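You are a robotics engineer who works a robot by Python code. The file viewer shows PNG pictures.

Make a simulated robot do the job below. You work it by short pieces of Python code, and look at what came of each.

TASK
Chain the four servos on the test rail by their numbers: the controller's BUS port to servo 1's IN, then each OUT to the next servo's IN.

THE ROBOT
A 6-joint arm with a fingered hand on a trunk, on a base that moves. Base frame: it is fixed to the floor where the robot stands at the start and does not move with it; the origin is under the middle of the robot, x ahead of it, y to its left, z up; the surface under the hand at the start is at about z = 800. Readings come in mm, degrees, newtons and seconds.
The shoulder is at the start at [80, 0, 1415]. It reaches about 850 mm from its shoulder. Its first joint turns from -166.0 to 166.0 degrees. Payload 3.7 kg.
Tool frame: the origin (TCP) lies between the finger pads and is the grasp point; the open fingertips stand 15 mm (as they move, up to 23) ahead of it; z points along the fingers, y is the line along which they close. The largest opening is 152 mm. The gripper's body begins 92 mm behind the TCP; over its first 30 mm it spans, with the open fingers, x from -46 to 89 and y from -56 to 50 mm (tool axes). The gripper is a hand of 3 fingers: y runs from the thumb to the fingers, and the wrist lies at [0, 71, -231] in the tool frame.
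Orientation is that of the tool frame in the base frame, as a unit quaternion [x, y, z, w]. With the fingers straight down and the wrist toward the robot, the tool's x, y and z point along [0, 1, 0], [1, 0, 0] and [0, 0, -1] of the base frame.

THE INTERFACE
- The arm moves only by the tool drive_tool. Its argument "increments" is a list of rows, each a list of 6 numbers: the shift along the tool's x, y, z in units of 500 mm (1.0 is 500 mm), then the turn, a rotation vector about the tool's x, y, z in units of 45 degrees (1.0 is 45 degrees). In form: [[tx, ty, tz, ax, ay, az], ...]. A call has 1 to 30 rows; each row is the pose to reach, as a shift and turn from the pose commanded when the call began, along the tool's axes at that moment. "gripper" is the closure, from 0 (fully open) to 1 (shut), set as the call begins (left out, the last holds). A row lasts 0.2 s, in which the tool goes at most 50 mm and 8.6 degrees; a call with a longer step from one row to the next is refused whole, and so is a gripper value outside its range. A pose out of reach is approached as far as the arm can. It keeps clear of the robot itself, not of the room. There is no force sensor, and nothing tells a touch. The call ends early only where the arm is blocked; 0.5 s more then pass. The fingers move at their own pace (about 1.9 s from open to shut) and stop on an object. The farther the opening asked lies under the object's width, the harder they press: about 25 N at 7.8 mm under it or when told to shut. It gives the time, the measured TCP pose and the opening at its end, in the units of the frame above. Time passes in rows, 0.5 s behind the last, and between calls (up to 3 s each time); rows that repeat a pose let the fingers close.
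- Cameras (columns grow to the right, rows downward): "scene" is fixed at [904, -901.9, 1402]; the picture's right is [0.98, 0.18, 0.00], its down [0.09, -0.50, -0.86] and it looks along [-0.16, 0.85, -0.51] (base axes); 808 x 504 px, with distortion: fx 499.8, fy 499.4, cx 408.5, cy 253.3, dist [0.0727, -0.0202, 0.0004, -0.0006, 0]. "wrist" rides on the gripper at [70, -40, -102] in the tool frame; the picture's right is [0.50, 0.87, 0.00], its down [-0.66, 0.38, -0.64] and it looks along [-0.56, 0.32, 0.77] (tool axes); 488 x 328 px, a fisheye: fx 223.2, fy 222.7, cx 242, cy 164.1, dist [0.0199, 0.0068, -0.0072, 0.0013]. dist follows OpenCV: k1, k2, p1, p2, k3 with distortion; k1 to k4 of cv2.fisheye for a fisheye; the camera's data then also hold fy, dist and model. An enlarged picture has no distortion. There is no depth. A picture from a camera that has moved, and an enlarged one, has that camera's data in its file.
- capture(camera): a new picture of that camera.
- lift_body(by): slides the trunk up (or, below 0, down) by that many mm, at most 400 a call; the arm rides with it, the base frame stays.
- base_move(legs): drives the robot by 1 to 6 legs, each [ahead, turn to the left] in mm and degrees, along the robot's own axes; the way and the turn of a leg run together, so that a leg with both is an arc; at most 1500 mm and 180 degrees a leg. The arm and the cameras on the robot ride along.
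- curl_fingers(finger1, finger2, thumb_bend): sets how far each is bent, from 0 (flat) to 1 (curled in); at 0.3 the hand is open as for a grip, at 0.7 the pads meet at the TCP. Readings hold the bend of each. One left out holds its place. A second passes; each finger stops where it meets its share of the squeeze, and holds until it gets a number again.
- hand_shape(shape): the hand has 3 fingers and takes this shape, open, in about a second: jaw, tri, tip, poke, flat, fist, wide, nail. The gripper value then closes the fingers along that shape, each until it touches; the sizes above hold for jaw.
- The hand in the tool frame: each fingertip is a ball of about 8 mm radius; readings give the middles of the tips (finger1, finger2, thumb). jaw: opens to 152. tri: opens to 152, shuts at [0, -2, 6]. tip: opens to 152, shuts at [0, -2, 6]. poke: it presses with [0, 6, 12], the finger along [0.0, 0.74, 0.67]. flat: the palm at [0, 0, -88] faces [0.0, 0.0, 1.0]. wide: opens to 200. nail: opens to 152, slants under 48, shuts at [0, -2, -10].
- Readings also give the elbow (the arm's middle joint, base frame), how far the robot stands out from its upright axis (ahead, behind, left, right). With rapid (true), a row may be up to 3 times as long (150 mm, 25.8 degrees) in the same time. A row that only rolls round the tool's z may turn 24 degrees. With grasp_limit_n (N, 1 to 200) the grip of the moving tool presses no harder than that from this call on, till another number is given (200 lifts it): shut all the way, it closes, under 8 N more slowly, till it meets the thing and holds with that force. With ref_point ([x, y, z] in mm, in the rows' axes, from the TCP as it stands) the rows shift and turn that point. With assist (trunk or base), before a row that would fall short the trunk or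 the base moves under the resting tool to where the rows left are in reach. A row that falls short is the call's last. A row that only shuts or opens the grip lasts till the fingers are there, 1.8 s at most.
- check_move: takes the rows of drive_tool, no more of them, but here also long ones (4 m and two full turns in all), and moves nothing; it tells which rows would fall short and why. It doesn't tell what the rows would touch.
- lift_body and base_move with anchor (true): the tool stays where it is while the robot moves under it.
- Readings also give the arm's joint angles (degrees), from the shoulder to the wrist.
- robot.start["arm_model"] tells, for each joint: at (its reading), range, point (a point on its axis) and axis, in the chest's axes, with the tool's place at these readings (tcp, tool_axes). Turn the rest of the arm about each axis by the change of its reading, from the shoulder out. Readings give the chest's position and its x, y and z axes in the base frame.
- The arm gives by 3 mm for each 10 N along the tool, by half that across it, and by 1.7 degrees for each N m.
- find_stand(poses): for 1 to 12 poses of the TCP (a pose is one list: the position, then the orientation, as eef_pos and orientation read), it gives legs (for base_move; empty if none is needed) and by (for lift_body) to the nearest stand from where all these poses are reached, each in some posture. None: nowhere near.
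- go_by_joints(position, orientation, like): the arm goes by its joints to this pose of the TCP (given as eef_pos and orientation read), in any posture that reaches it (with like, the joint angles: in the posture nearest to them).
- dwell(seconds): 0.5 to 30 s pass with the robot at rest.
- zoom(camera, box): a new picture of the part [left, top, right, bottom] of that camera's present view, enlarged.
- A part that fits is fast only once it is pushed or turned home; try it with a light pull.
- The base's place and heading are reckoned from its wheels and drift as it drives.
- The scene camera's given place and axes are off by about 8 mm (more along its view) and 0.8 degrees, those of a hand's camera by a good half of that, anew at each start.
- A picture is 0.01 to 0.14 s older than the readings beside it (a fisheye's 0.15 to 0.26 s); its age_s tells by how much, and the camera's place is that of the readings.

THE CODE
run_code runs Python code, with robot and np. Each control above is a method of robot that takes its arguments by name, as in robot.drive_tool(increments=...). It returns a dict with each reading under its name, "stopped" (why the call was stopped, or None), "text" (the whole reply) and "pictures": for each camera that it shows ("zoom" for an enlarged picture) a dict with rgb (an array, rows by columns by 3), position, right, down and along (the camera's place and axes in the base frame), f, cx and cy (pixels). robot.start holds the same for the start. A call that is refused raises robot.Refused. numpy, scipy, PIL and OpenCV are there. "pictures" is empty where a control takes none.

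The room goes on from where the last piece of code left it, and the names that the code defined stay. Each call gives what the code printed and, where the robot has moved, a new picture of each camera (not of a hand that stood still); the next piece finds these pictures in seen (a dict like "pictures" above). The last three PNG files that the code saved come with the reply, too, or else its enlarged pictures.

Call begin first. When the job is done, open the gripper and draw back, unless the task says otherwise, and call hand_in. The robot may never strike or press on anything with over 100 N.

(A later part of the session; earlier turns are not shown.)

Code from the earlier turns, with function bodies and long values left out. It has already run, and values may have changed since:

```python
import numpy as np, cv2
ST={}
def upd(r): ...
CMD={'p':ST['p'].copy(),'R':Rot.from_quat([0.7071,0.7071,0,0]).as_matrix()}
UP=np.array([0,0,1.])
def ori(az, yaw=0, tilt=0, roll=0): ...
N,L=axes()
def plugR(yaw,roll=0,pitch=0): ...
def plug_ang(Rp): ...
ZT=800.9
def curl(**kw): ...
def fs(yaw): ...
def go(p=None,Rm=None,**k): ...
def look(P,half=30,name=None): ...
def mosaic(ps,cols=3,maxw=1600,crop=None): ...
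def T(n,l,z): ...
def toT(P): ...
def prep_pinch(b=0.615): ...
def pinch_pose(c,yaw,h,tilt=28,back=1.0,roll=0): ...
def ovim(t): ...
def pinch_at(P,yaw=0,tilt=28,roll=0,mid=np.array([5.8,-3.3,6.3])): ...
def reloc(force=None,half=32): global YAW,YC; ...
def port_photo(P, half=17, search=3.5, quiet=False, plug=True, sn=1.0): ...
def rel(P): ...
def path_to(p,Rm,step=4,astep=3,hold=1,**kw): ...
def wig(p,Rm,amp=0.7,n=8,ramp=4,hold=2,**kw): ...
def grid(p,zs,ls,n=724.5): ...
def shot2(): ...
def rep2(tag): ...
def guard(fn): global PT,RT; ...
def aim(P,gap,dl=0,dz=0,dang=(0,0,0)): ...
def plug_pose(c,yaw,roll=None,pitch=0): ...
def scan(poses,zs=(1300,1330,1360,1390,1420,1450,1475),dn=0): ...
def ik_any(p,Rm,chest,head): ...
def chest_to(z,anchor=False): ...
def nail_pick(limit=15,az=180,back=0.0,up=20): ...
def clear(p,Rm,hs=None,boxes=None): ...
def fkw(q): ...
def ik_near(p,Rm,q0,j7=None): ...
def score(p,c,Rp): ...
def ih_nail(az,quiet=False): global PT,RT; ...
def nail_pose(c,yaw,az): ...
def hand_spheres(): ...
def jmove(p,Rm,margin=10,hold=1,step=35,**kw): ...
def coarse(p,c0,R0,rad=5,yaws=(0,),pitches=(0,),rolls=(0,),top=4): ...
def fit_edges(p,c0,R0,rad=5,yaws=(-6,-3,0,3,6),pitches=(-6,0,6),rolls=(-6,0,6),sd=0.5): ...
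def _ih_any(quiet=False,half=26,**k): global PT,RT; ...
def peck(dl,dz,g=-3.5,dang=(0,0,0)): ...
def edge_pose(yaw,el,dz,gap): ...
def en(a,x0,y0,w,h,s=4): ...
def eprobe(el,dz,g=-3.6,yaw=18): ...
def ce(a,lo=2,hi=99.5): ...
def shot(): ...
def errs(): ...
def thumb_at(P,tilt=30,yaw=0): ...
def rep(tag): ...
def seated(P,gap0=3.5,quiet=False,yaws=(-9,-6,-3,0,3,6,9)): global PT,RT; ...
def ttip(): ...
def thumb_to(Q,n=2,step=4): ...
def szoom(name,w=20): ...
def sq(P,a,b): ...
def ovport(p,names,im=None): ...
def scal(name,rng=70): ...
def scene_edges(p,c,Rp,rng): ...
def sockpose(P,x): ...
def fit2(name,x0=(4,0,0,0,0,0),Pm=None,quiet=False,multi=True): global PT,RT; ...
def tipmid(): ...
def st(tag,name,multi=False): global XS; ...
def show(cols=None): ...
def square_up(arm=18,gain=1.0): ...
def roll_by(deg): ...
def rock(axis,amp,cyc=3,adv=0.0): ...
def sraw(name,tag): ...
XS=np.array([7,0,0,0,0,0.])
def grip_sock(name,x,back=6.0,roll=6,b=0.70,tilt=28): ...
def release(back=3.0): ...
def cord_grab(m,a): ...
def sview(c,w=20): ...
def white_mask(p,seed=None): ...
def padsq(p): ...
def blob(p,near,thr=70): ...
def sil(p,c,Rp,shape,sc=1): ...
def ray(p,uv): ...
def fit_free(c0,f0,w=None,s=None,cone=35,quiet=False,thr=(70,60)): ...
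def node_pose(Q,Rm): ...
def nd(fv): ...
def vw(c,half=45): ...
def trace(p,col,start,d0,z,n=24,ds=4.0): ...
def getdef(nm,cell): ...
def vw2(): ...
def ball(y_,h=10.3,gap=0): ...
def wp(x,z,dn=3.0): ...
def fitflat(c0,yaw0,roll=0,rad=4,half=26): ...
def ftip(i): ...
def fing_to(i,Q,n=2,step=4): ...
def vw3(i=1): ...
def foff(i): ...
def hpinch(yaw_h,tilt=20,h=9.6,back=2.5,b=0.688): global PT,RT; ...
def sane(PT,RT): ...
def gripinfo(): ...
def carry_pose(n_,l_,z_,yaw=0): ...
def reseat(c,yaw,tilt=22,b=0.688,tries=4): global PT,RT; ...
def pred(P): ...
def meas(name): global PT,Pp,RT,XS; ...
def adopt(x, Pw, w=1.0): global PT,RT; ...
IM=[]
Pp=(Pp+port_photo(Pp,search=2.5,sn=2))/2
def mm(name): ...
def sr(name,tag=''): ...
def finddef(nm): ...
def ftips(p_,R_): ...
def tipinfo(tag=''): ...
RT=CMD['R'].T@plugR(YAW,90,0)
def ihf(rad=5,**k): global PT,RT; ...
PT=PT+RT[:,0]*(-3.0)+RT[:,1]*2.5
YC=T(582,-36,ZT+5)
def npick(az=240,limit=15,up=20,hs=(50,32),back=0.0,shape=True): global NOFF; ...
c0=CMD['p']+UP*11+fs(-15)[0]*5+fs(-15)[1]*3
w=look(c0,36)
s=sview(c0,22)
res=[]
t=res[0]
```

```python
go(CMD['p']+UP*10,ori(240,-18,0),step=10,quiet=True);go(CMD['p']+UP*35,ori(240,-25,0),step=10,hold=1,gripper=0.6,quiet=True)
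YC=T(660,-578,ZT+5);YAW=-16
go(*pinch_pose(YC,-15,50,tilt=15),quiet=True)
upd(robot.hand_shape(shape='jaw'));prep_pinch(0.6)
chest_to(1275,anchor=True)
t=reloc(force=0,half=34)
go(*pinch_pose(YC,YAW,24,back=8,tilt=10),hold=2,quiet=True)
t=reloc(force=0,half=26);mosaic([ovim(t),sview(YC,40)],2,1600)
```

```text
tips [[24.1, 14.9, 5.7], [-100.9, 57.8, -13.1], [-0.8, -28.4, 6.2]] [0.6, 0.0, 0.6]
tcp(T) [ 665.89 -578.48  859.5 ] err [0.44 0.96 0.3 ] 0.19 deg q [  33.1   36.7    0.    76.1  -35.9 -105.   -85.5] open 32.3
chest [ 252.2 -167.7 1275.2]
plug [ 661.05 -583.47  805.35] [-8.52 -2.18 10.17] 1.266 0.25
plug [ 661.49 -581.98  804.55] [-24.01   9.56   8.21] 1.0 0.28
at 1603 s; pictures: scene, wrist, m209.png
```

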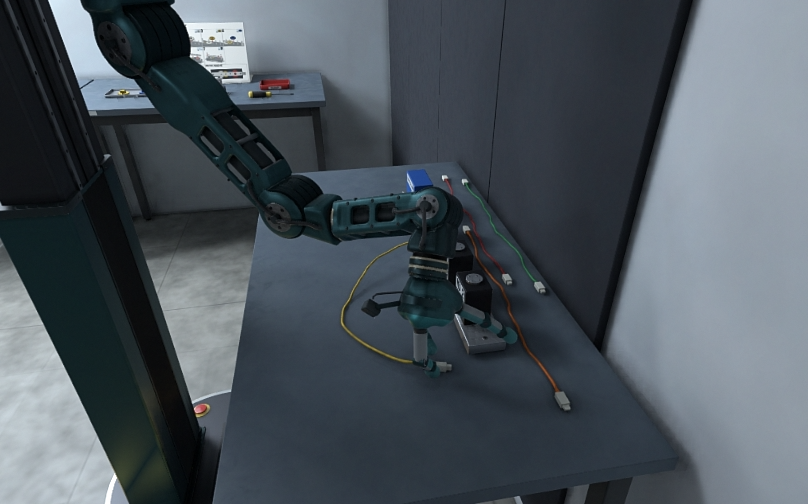

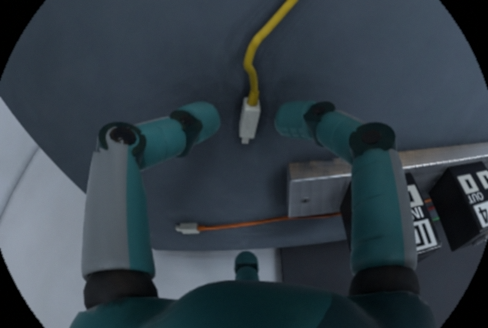

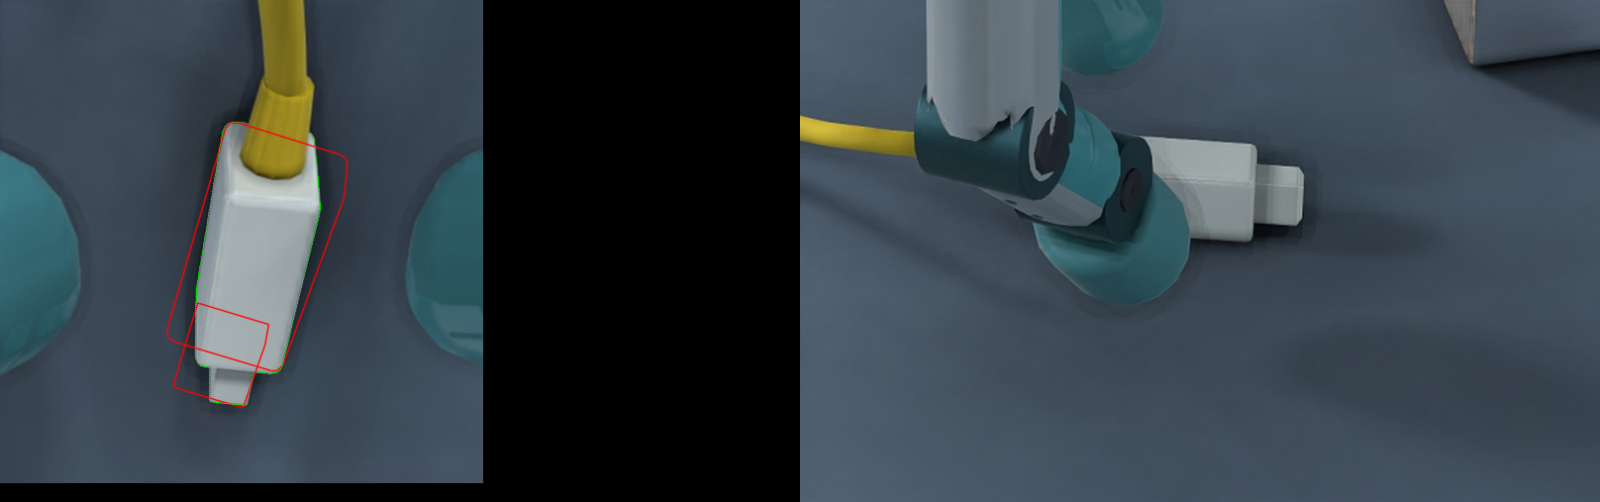

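```python
YAW=-15;t=reloc(force=90,half=26)
go(*pinch_at(YC+UP*22,YAW,26,2),step=10,astep=5,hold=1,quiet=True)
t=reloc(force=90,half=26)
def spinch(back=5.0,tilt=26,roll=2,h=9.9,limit=60,b=(0.70,0.70),yaw=None):
    global PT,RT
    yaw=YAW if yaw is None else yaw
    c=YC-fs(YAW)[0]*back;c[2]=ZT
    go(*pinch_at(c+UP*19,yaw,tilt,roll),step=5,hold=1,quiet=True,grasp_limit_n=limit)
    curl(finger1=0.64,thumb_bend=0.64)
    go(*pinch_at(c+UP*h,yaw,tilt,roll),step=2.5,hold=2,quiet=True);tipinfo('open')
    curl(finger1=b[0],thumb_bend=b[1]);tipinfo('closed')
    upd(robot.dwell(seconds=1.5));tipinfo('later')
    PT=(YC-CMD['p'])@CMD['R'];RT=CMD['R'].T@plugR(yaw,90)
spinch()
mosaic([ovim(t),look(YC,24),sview(YC,20)],3,1600)
```

```text
plug [ 660.67 -582.13  805.78] [-16.92  89.69   0.43] 0.018 1.0
plug [ 660.44 -582.45  806.36] [-17.08  89.72   0.32] 0.013 1.0
tips [[16.7, 10.8, 6.1], [-100.9, 57.8, -13.1], [0.4, -19.7, 6.5]] [0.64, 0.0, 0.64]
open [16.7 10.8  6.1] [  0.4 -19.7   6.5] [0.64, 0.0, 0.64] d 34.6 roll 3.2 yaw -18.3 z [np.float64(11.0), np.float64(9.1)] [ 0.24 -0.14  1.42]
tips [[8.5, 5.6, 8.1], [-100.9, 57.8, -13.1], [-0.6, -14.5, 9.5]] [0.68, 0.0, 0.69]
closed [8.5 5.6 8.1] [ -0.6 -14.5   9.5] [0.68, 0.0, 0.69] d 22.1 roll 7.5 yaw -20.3 z [np.float64(12.2), np.float64(9.3)] [-0.72  0.98  2.72]
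later [8.5 5.6 8.1] [ -0.6 -14.5   9.5] [0.68, 0.0, 0.69] d 22.1 roll 7.8 yaw -20.4 z [np.float64(12.3), np.float64(9.3)] [-0.72  0.98  2.72]
at 1611 s; pictures: scene, wrist, m210.png
```

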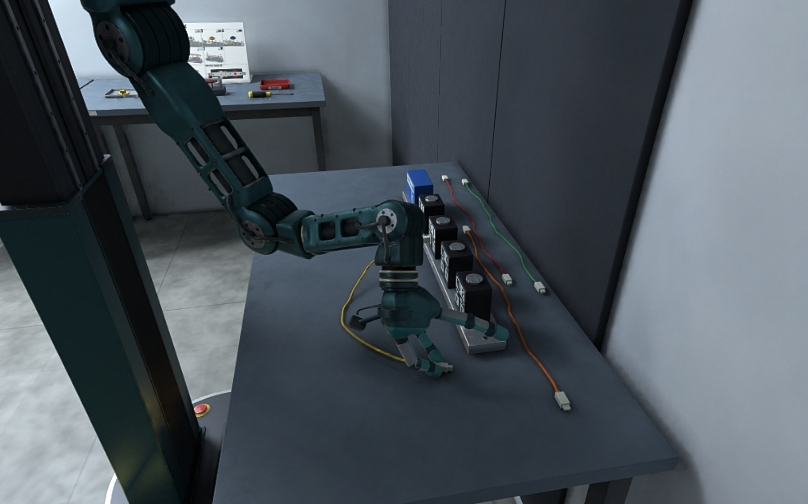

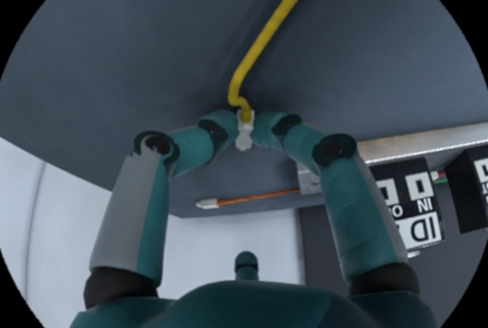

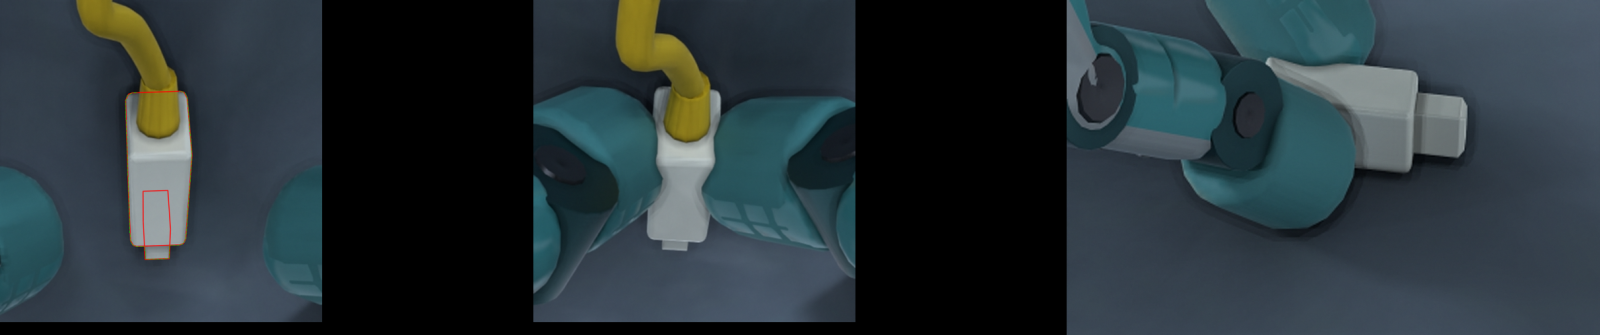

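```python
go(CMD['p']+UP*6,step=2,hold=2,quiet=True);tipinfo('lift')
upd(robot.dwell(seconds=2));tipinfo('later')
t=ihf();mosaic([ovim(t),sview(t[1],20)],2,1600)
```

```text
lift [9.9 6.3 5.4] [ -0.6 -14.5   9.5] [0.68, 0.0, 0.7] d 23.7 roll 12.5 yaw -15.4 z [np.float64(17.3), np.float64(12.2)] [ 1.68  0.26 -0.38]
later [7.1 3.6 7.6] [ -0.3 -17.4   9.9] [0.7, 0.0, 0.69] d 22.4 roll 12.0 yaw -23.9 z [np.float64(15.5), np.float64(10.9)] [ 1.68  0.26 -0.48]
plug [ 658.89 -583.66  809.76] [-24.71 107.66   7.73] score 46 [ 5.1  -5.9  13.16]
tips in plug frame (along, up) [[-0.0, 3.7], [-0.4, 5.9]] [7.1 3.6 7.6] [ -0.3 -17.4   9.9]
at 1614 s; pictures: scene, wrist, m211.png
```

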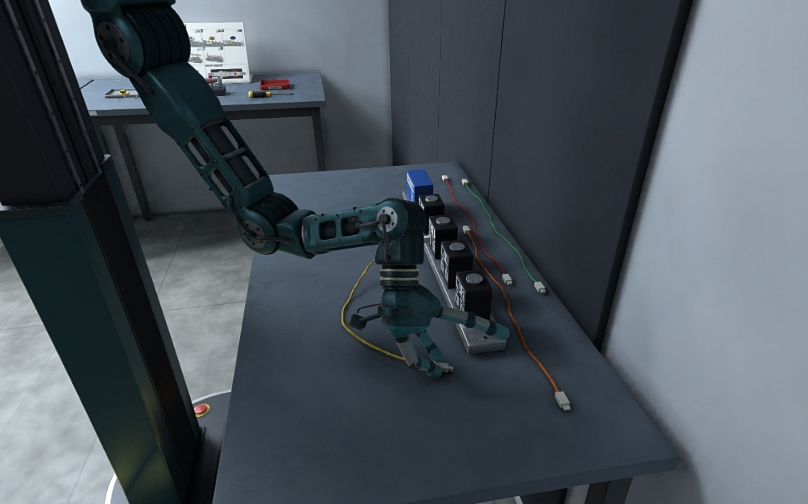

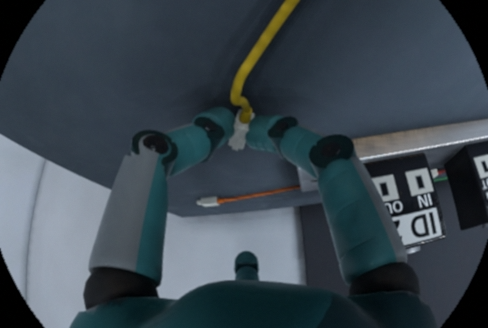

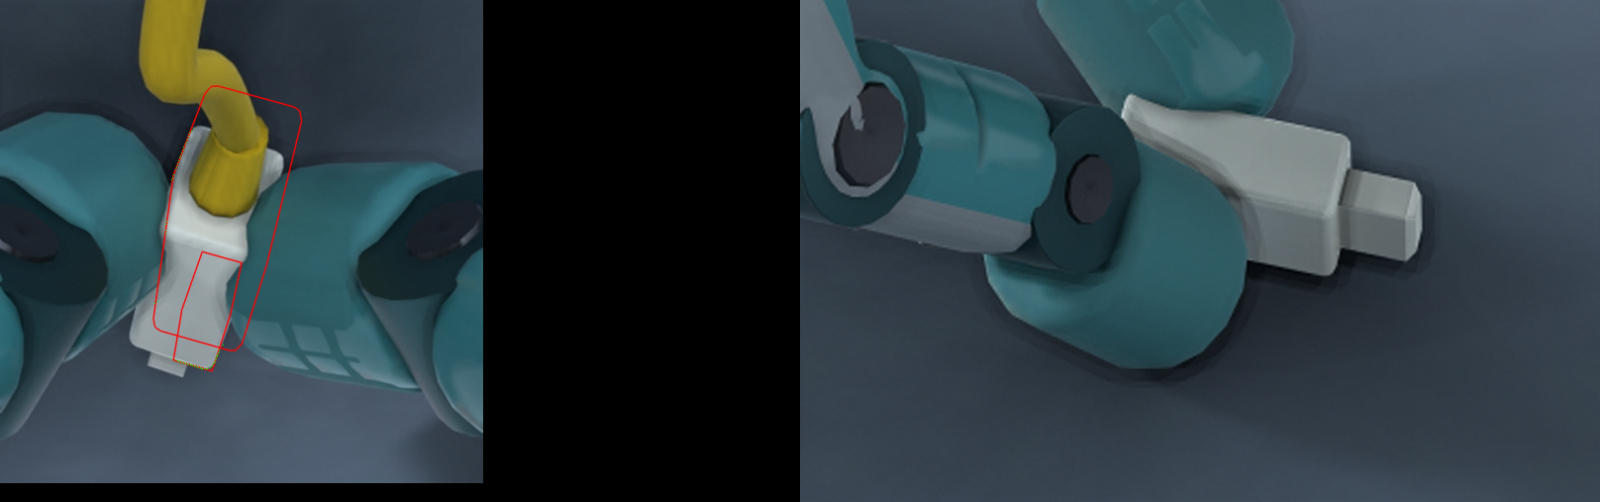

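```python
def tipguess(back=5.0,up=3.0,pitch_rel=-26):
    tp=np.array(ST['r']['fingertips']);d=tp[0]-tp[2];d/=np.linalg.norm(d)
    f=(ori(150,0,0).T@plugR(0,90,pitch_rel))[:,0];f=f-d*(f@d);f/=np.linalg.norm(f)
    z=-d;y=np.cross(z,f)
    return (tp[0]+tp[2])/2+f*back-y*up,np.c_[f,y,z]
def ihf(back=5.0,up=3.0,pr=-26,guess=True,rad=3):
    global PT,RT
    if guess: PT,RT=tipguess(back,up,pr)
    c=ST['p']+ST['R']@PT;p=look(c,24)
    t=fit_edges(p,c,ST['R']@RT,rad=rad,yaws=(-5,0,5),pitches=(-6,0,6),rolls=(-5,0,5),sd=0.3)
    PT=(t[1]-ST['p'])@ST['R'];RT=ST['R'].T@t[2];print('plug',toT(t[1]),plug_ang(t[2]),'score %.0f'%t[3]['score'],PT);gripinfo();return t
PT,RT=tipguess();print(plug_ang(ST['R']@RT));c=ST['p']+ST['R']@PT;a=ovim((look(c,24),c,ST['R']@RT,None))
t=ihf();mosaic([a,ovim(t)],2,1600)
```

```text
[-23.57 102.    -1.62]
plug [ 661.76 -586.92  810.99] [-27.15 107.84  -0.72] score 83 [ 0.6  -5.89 13.59]
tips in plug frame (along, up) [[-5.4, 1.9], [-4.1, 4.2]] [7.1 3.6 7.6] [ -0.3 -17.4   9.9]
at 1614 s; pictures: m212.png
```

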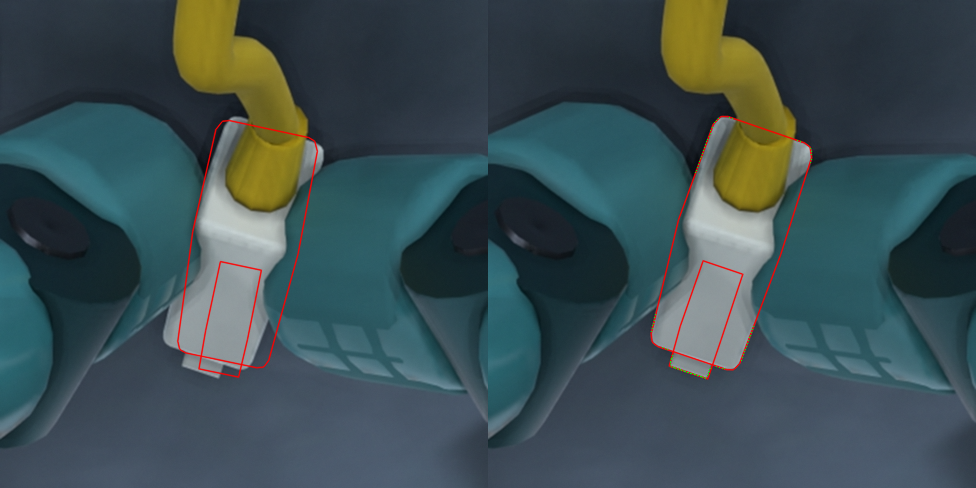

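```python
ROLL=90
scan([carry_pose(610,-470,835,0),carry_pose(610,-250,838,0),carry_pose(610,-120,840,0),carry_pose(620,-30,850,0),aim(Pp,40),aim(Pp,5),aim(Pp,-12)],zs=(1340,1380,1400,1420,1440,1460,1480))
print(ftips(*aim(Pp,0)))
scan([plug_pose(T(n_,l_,z_),5,100) for n_,l_,z_ in((610,-470,835),(610,-250,838),(610,-120,840),(620,-30,850))],zs=(1380,1400,1420,1440,1460))
```

```text
1340 [(107, -79, -87), (108, -110, -60), None, None, None, (47, -112, -28), (39, -108, -26)]
1380 [(99, -72, -81), (100, -104, -53), None, None, (47, -111, -23), (29, -102, -18), None]
1400 [(95, -69, -78), (95, -102, -49), (81, -114, -34), None, (39, -106, -18), None, None]
1420 [(90, -66, -75), (91, -99, -46), (76, -111, -30), (56, -112, -20), (26, -99, -12), None, None]
1440 [(85, -63, -72), (86, -96, -43), (70, -107, -27), (48, -107, -16), None, None, None]
1460 [(80, -60, -68), (80, -93, -39), (64, -104, -23), (39, -102, -11), None, None, None]
1480 [(74, -57, -64), (75, -90, -36), (57, -100, -19), (21, -93, -4), None, None, None]
[array([700.52,  -0.26, 847.99]), array([799.32,  29.68, 914.11]), array([701.81, -22.49, 850.28])]
1380 [(100, -73, -96), (107, -97, -62), (96, -111, -44), None]
1400 [(96, -69, -94), (103, -94, -59), (92, -107, -41), (78, -111, -31)]
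1420 [(91, -65, -92), (98, -91, -56), (88, -104, -38), (74, -108, -29)]
1440 [(87, -61, -89), (94, -87, -53), (83, -100, -35), (68, -104, -26)]
1460 [(82, -57, -87), (89, -84, -50), (78, -97, -32), (62, -100, -23)]
at 1614 s; pictures: none, as the robot has not moved
```

```python
go(*plug_pose(T(640,-560,830),-15,104),step=15,quiet=True)
go(*plug_pose(T(610,-470,835),0,100),step=25,quiet=True)
chest_to(1420,anchor=True)
for n_,l_,z_ in((610,-250,838),(610,-120,840),(615,-30,850)): go(*plug_pose(T(n_,l_,z_),5,100),step=30,quiet=True)
tipinfo()
go(*plug_pose(T(650,-14,850),2,95),step=20,quiet=True)
chest_to(1385,anchor=True)
go(*aim(Pp,30),step=10,hold=1,quiet=True)
chest_to(1362,anchor=True);tipinfo()
t=ihf(guess=False);mosaic([ovim(t),sview(t[1],20)],2,1600)
```

```text
tcp(T) [ 606.78 -463.96  847.  ] err [ 0.48  0.46 -1.23] 0.17 deg q [ 27.7   2.6   0.   92.2 -31.  -69.4 -86. ] open 6.8
chest [ 250.8 -167.9 1416.1]
 [5.9 4.1 6.5] [ -0.3 -17.4   9.9] [0.7, 0.0, 0.69] d 22.6 roll 8.1 yaw 6.3 z [np.float64(54.4), np.float64(51.2)] [ 0.77  1.   -0.13]
tcp(T) [645.52  -6.91 861.8 ] err [-0.55  0.51 -0.89] 0.19 deg q [ -46.    28.1    0.    62.6  -39.9 -112.2  -27.6] open 6.8
chest [ 250.7 -168.2 1388.6]
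tcp(T) [673.38  -2.61 857.8 ] err [ 1.13  1.48 -0.36] 0.26 deg q [ -45.5   36.9    0.    49.6  -42.8 -112.8  -25.9] open 6.8
chest [ 251.5 -166.5 1362.6]
 [5.9 4.1 6.5] [ -0.3 -17.4   9.9] [0.7, 0.0, 0.69] d 22.6 roll -1.8 yaw 1.7 z [np.float64(48.3), np.float64(49.0)] [ 1.13  1.48 -0.36]
plug [677.26 -11.31 845.64] [ 0.34 90.25 -0.51] score 69 [ 0.24 -6.73 13.9 ]
tips in plug frame (along, up) [[-4.9, 3.4], [-4.4, 4.2]] [5.9 4.1 6.5] [ -0.3 -17.4   9.9]
at 1629 s; pictures: scene, wrist, m213.png
```

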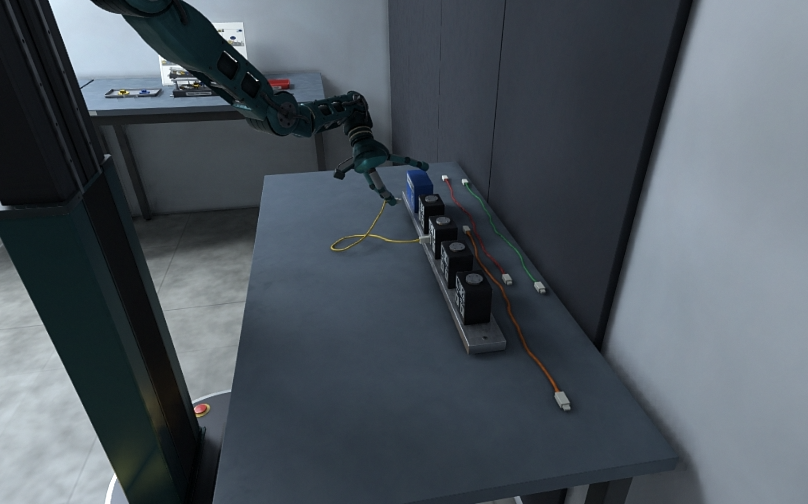

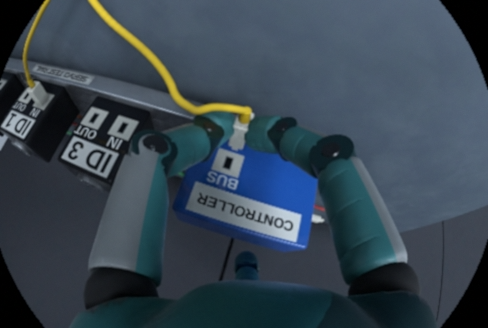

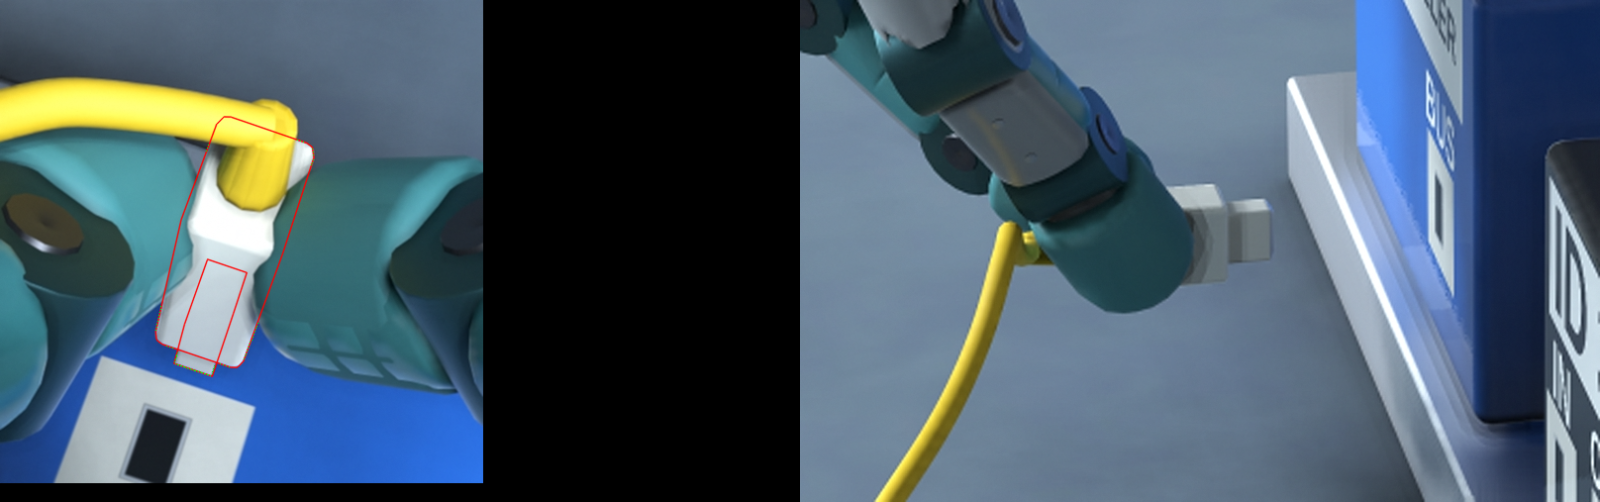

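```python
path_to(*aim(Pp,16),step=6,hold=1);Pp=(Pp+port_photo(Pp,search=2.8,sn=2))/2
def meas2(name,starts=((0,0),(2.5,-1.7),(-2.5,1.7))):
    global XS
    x0=pred(Pp);x,Pw,ims=fit3(name,x0,Pm=Pp);IM.append(ims);XS=x;print('    pred',np.round(x0,1),errs()[0]);return x,Pw
x,Pw=meas2('BUS');adopt(x,Pw)
path_to(*aim(Pp,8),step=4,hold=1);x,Pw=meas2('BUS');adopt(x,Pw,0.7)
sr('BUS');show()
```

```text
port offset [ 1.06 -0.62  0.02] corr 0.89 65 med px 0.11
BUS depth -15.8  l 1.9 z -0.4  yaw -0.4 pitch -0.0 roll -0.7 score 69 [77, 16] port [ 2.3 -1.3  0. ]
    pred [-16.5   0.3  -0.    0.   -0.    0. ] [ 0.07  1.14 -0.39]
BUS depth -7.5  l 0.3 z -1.5  yaw 0.1 pitch 0.2 roll 0.3 score 76 [75, 17] port [ 2.3 -1.6  1.1]
    pred [-8. -0.  0.  0. -0.  0.] [-0.77  1.71  0.01]
     [-0.77  1.71  0.01] [5.8, 3.1, 6.5] [-0.3, -17.4, 9.9]
at 1631 s; pictures: scene, wrist, m214.png
```

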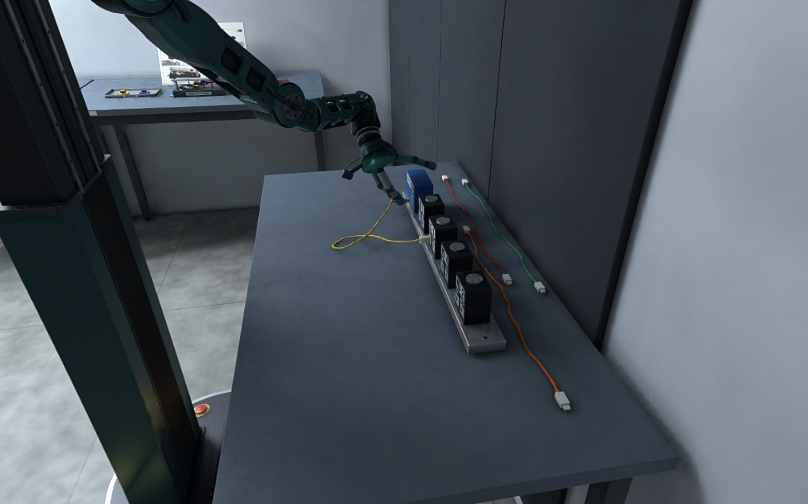

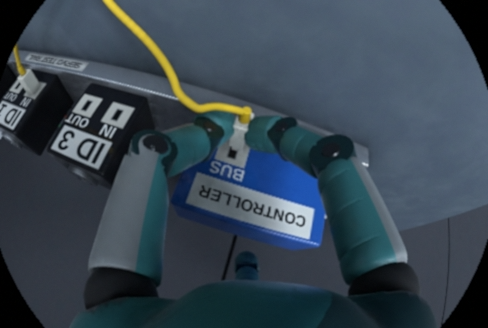

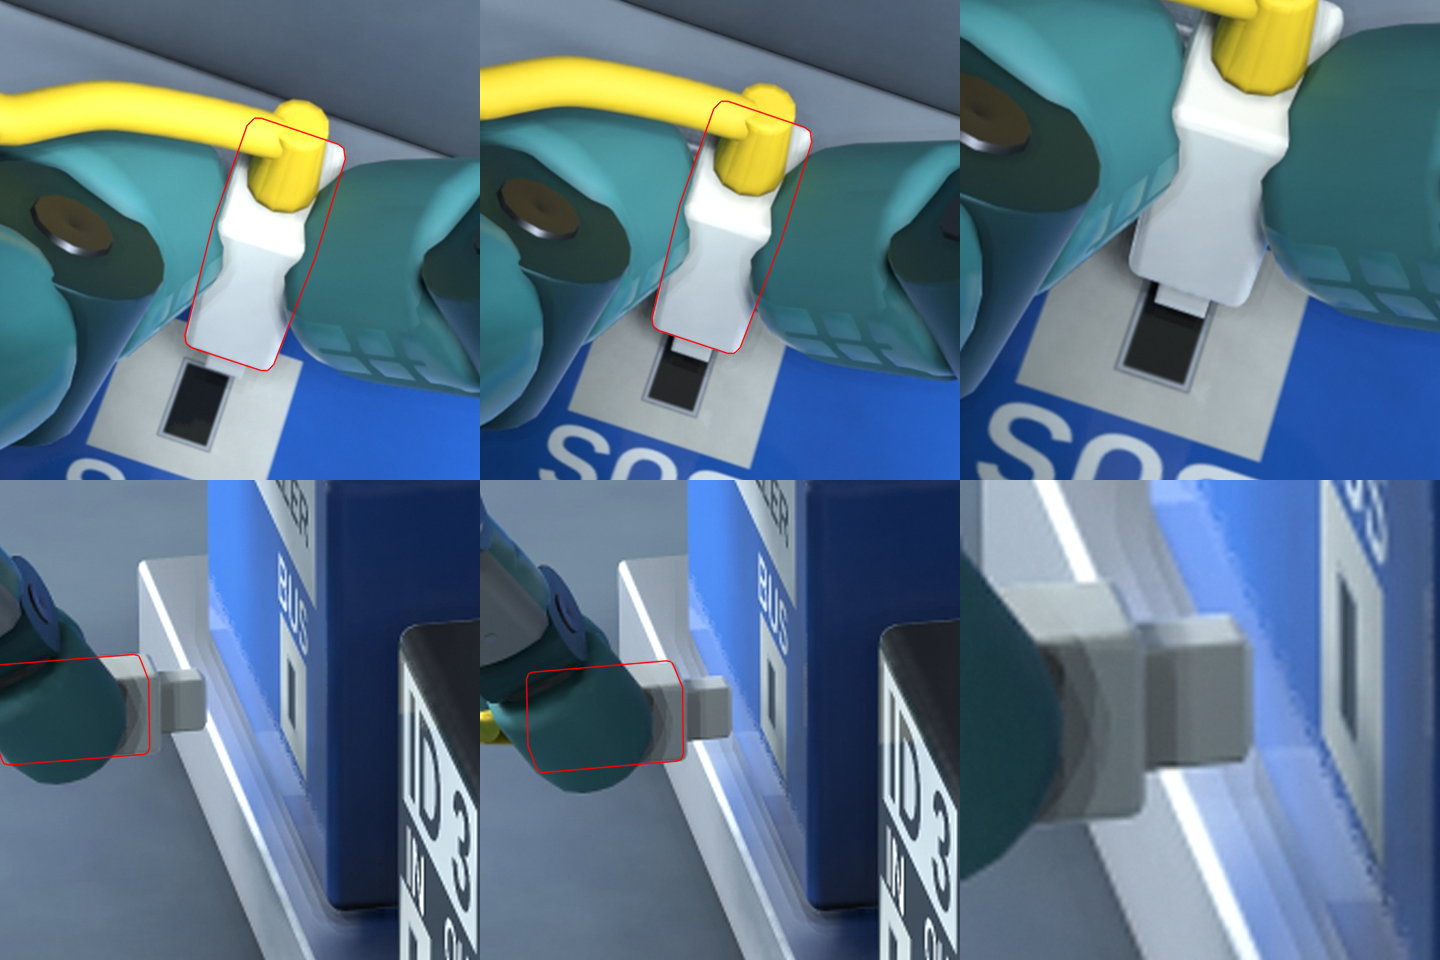

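```python
path_to(*aim(Pp,3.5),step=1.5,hold=1);x,Pw=meas2('BUS');adopt(x,Pw,0.7)
path_to(*aim(Pp,1.2),step=1,hold=1);x,Pw=meas2('BUS');sr('BUS');show()
```

```text
BUS depth -2.5  l -0.7 z -0.1  yaw -0.3 pitch -0.4 roll 1.5 score 42 [34, 17] port [ 1.9 -0.7  0.8]
    pred [-3.5 -0.   0.   0.  -0.   0. ] [-0.05  0.6  -0.35]
BUS depth -0.4  l -0.2 z -0.1  yaw -0.5 pitch 1.3 roll -1.4 score 48 [45, 17] port [ 2.  -1.   0.5]
    pred [-1.2  0.   0.   0.  -0.   0. ] [ 0.35  0.7  -0.86]
     [ 0.35  0.7  -0.86] [5.8, 3.1, 6.5] [-0.3, -17.4, 9.9]
at 1632 s; pictures: scene, wrist, m215.png
```

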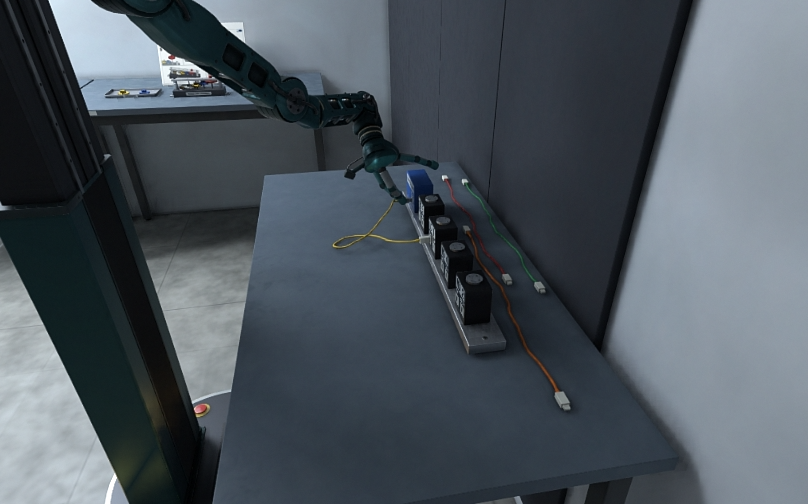

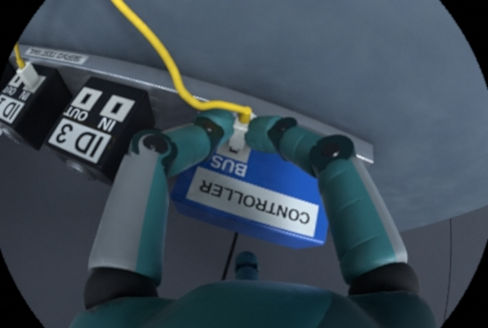

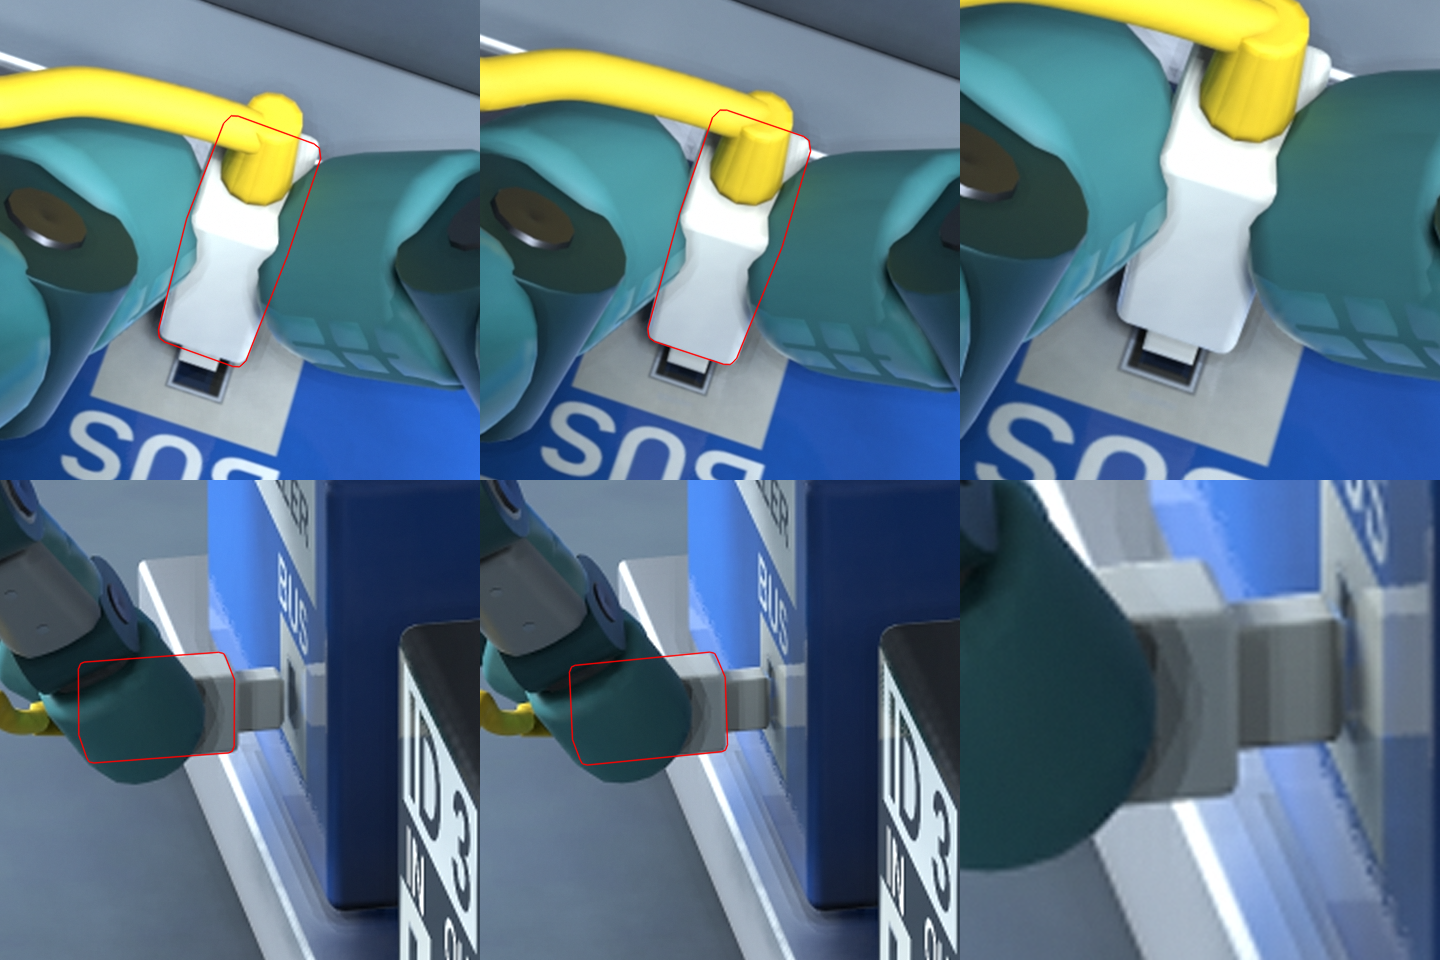

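```python
path_to(CMD['p']+UP*0.8+N*0.5,CMD['R'],step=0.5,hold=1);sr('BUS',0)
path_to(CMD['p']+N*2.5,CMD['R'],step=0.6,hold=1);sr('BUS',1)
path_to(CMD['p']+N*2.0,CMD['R'],step=0.6,hold=1);sr('BUS',2);show()
```

```text
0 [-0.3   1.4  -0.26] [5.8, 3.1, 6.5] [-0.3, -17.4, 9.9]
    1 [-1.31  0.28  0.04] [5.8, 3.1, 6.5] [-0.3, -17.4, 9.9]
    2 [-2.15  1.34 -0.16] [5.8, 3.1, 6.5] [-0.3, -17.4, 9.9]
at 1635 s; pictures: scene, wrist, m216.png
```

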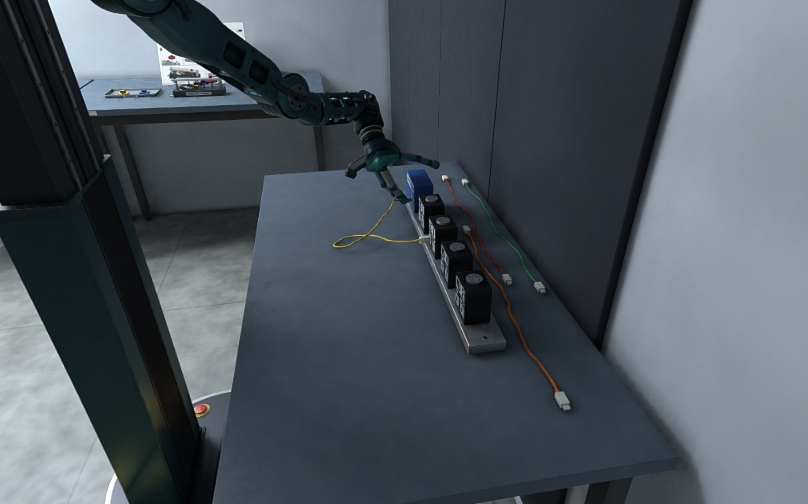

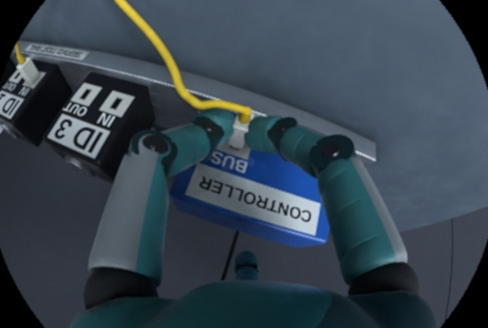

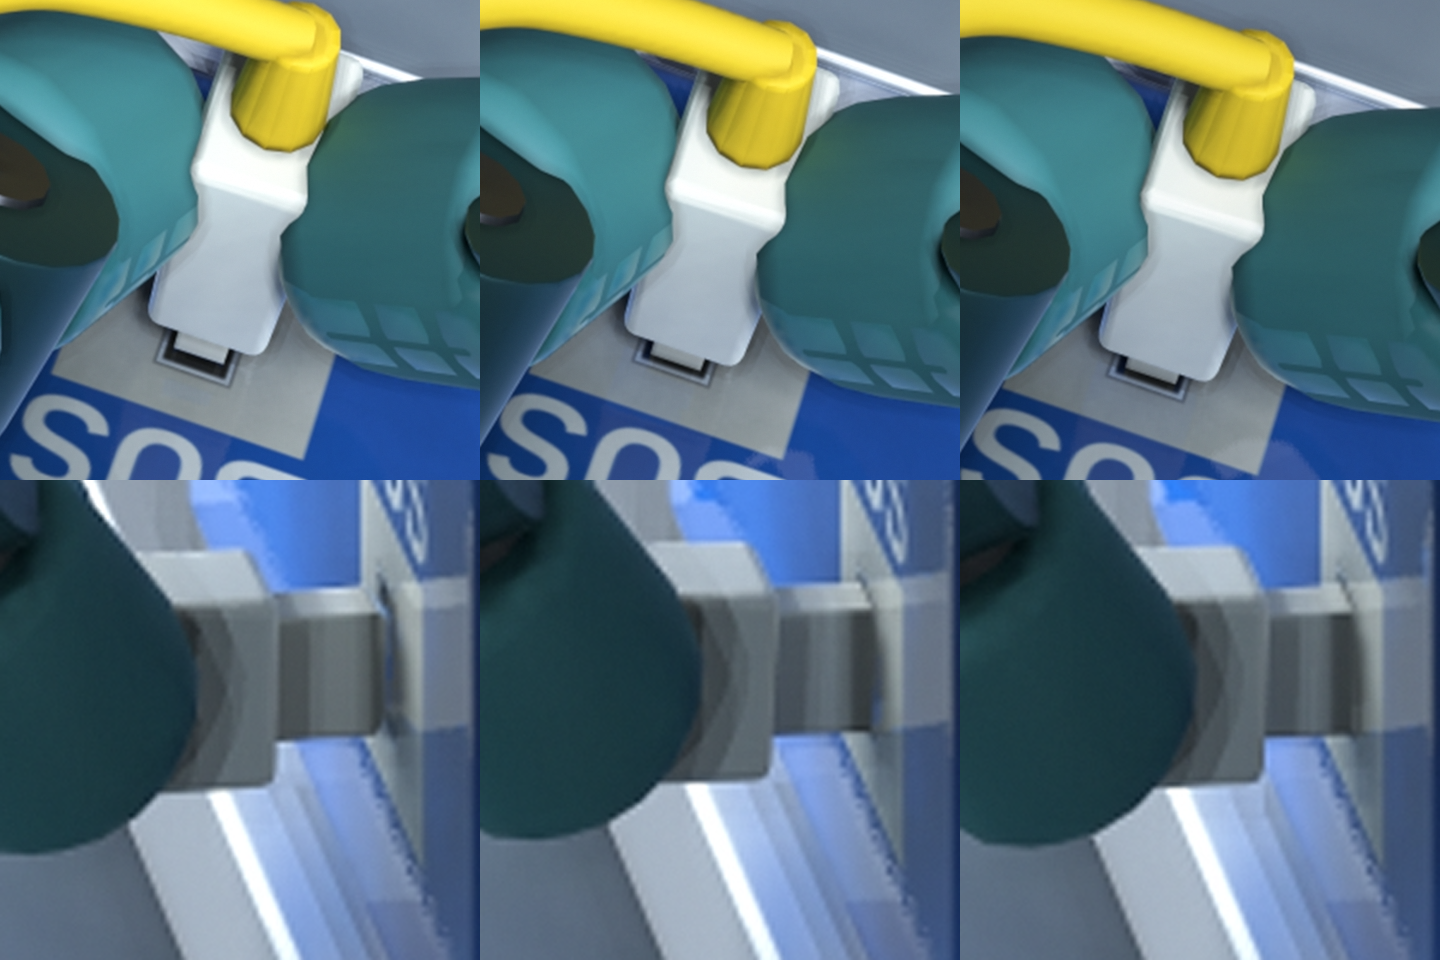

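```python
path_to(CMD['p']-UP*1.2+N*0.5,CMD['R'],step=0.5,hold=1);sr('BUS',0)
rock(UP,1.0,3,adv=1.2);sr('BUS',1)
rock(UP,1.2,3,adv=1.0);sr('BUS',2);show()
```

```text
0 [-2.64  0.8   1.04] [6.2, 1.9, 5.3] [-0.3, -17.4, 9.9]
    1 [-2.26  0.72 -0.76] [6.2, 1.9, 5.3] [-0.3, -18.5, 10.1]
    2 [-2.14  1.68  1.14] [5.3, 3.1, 6.0] [-0.3, -18.5, 10.1]
at 1645 s; pictures: scene, wrist, m217.png
```

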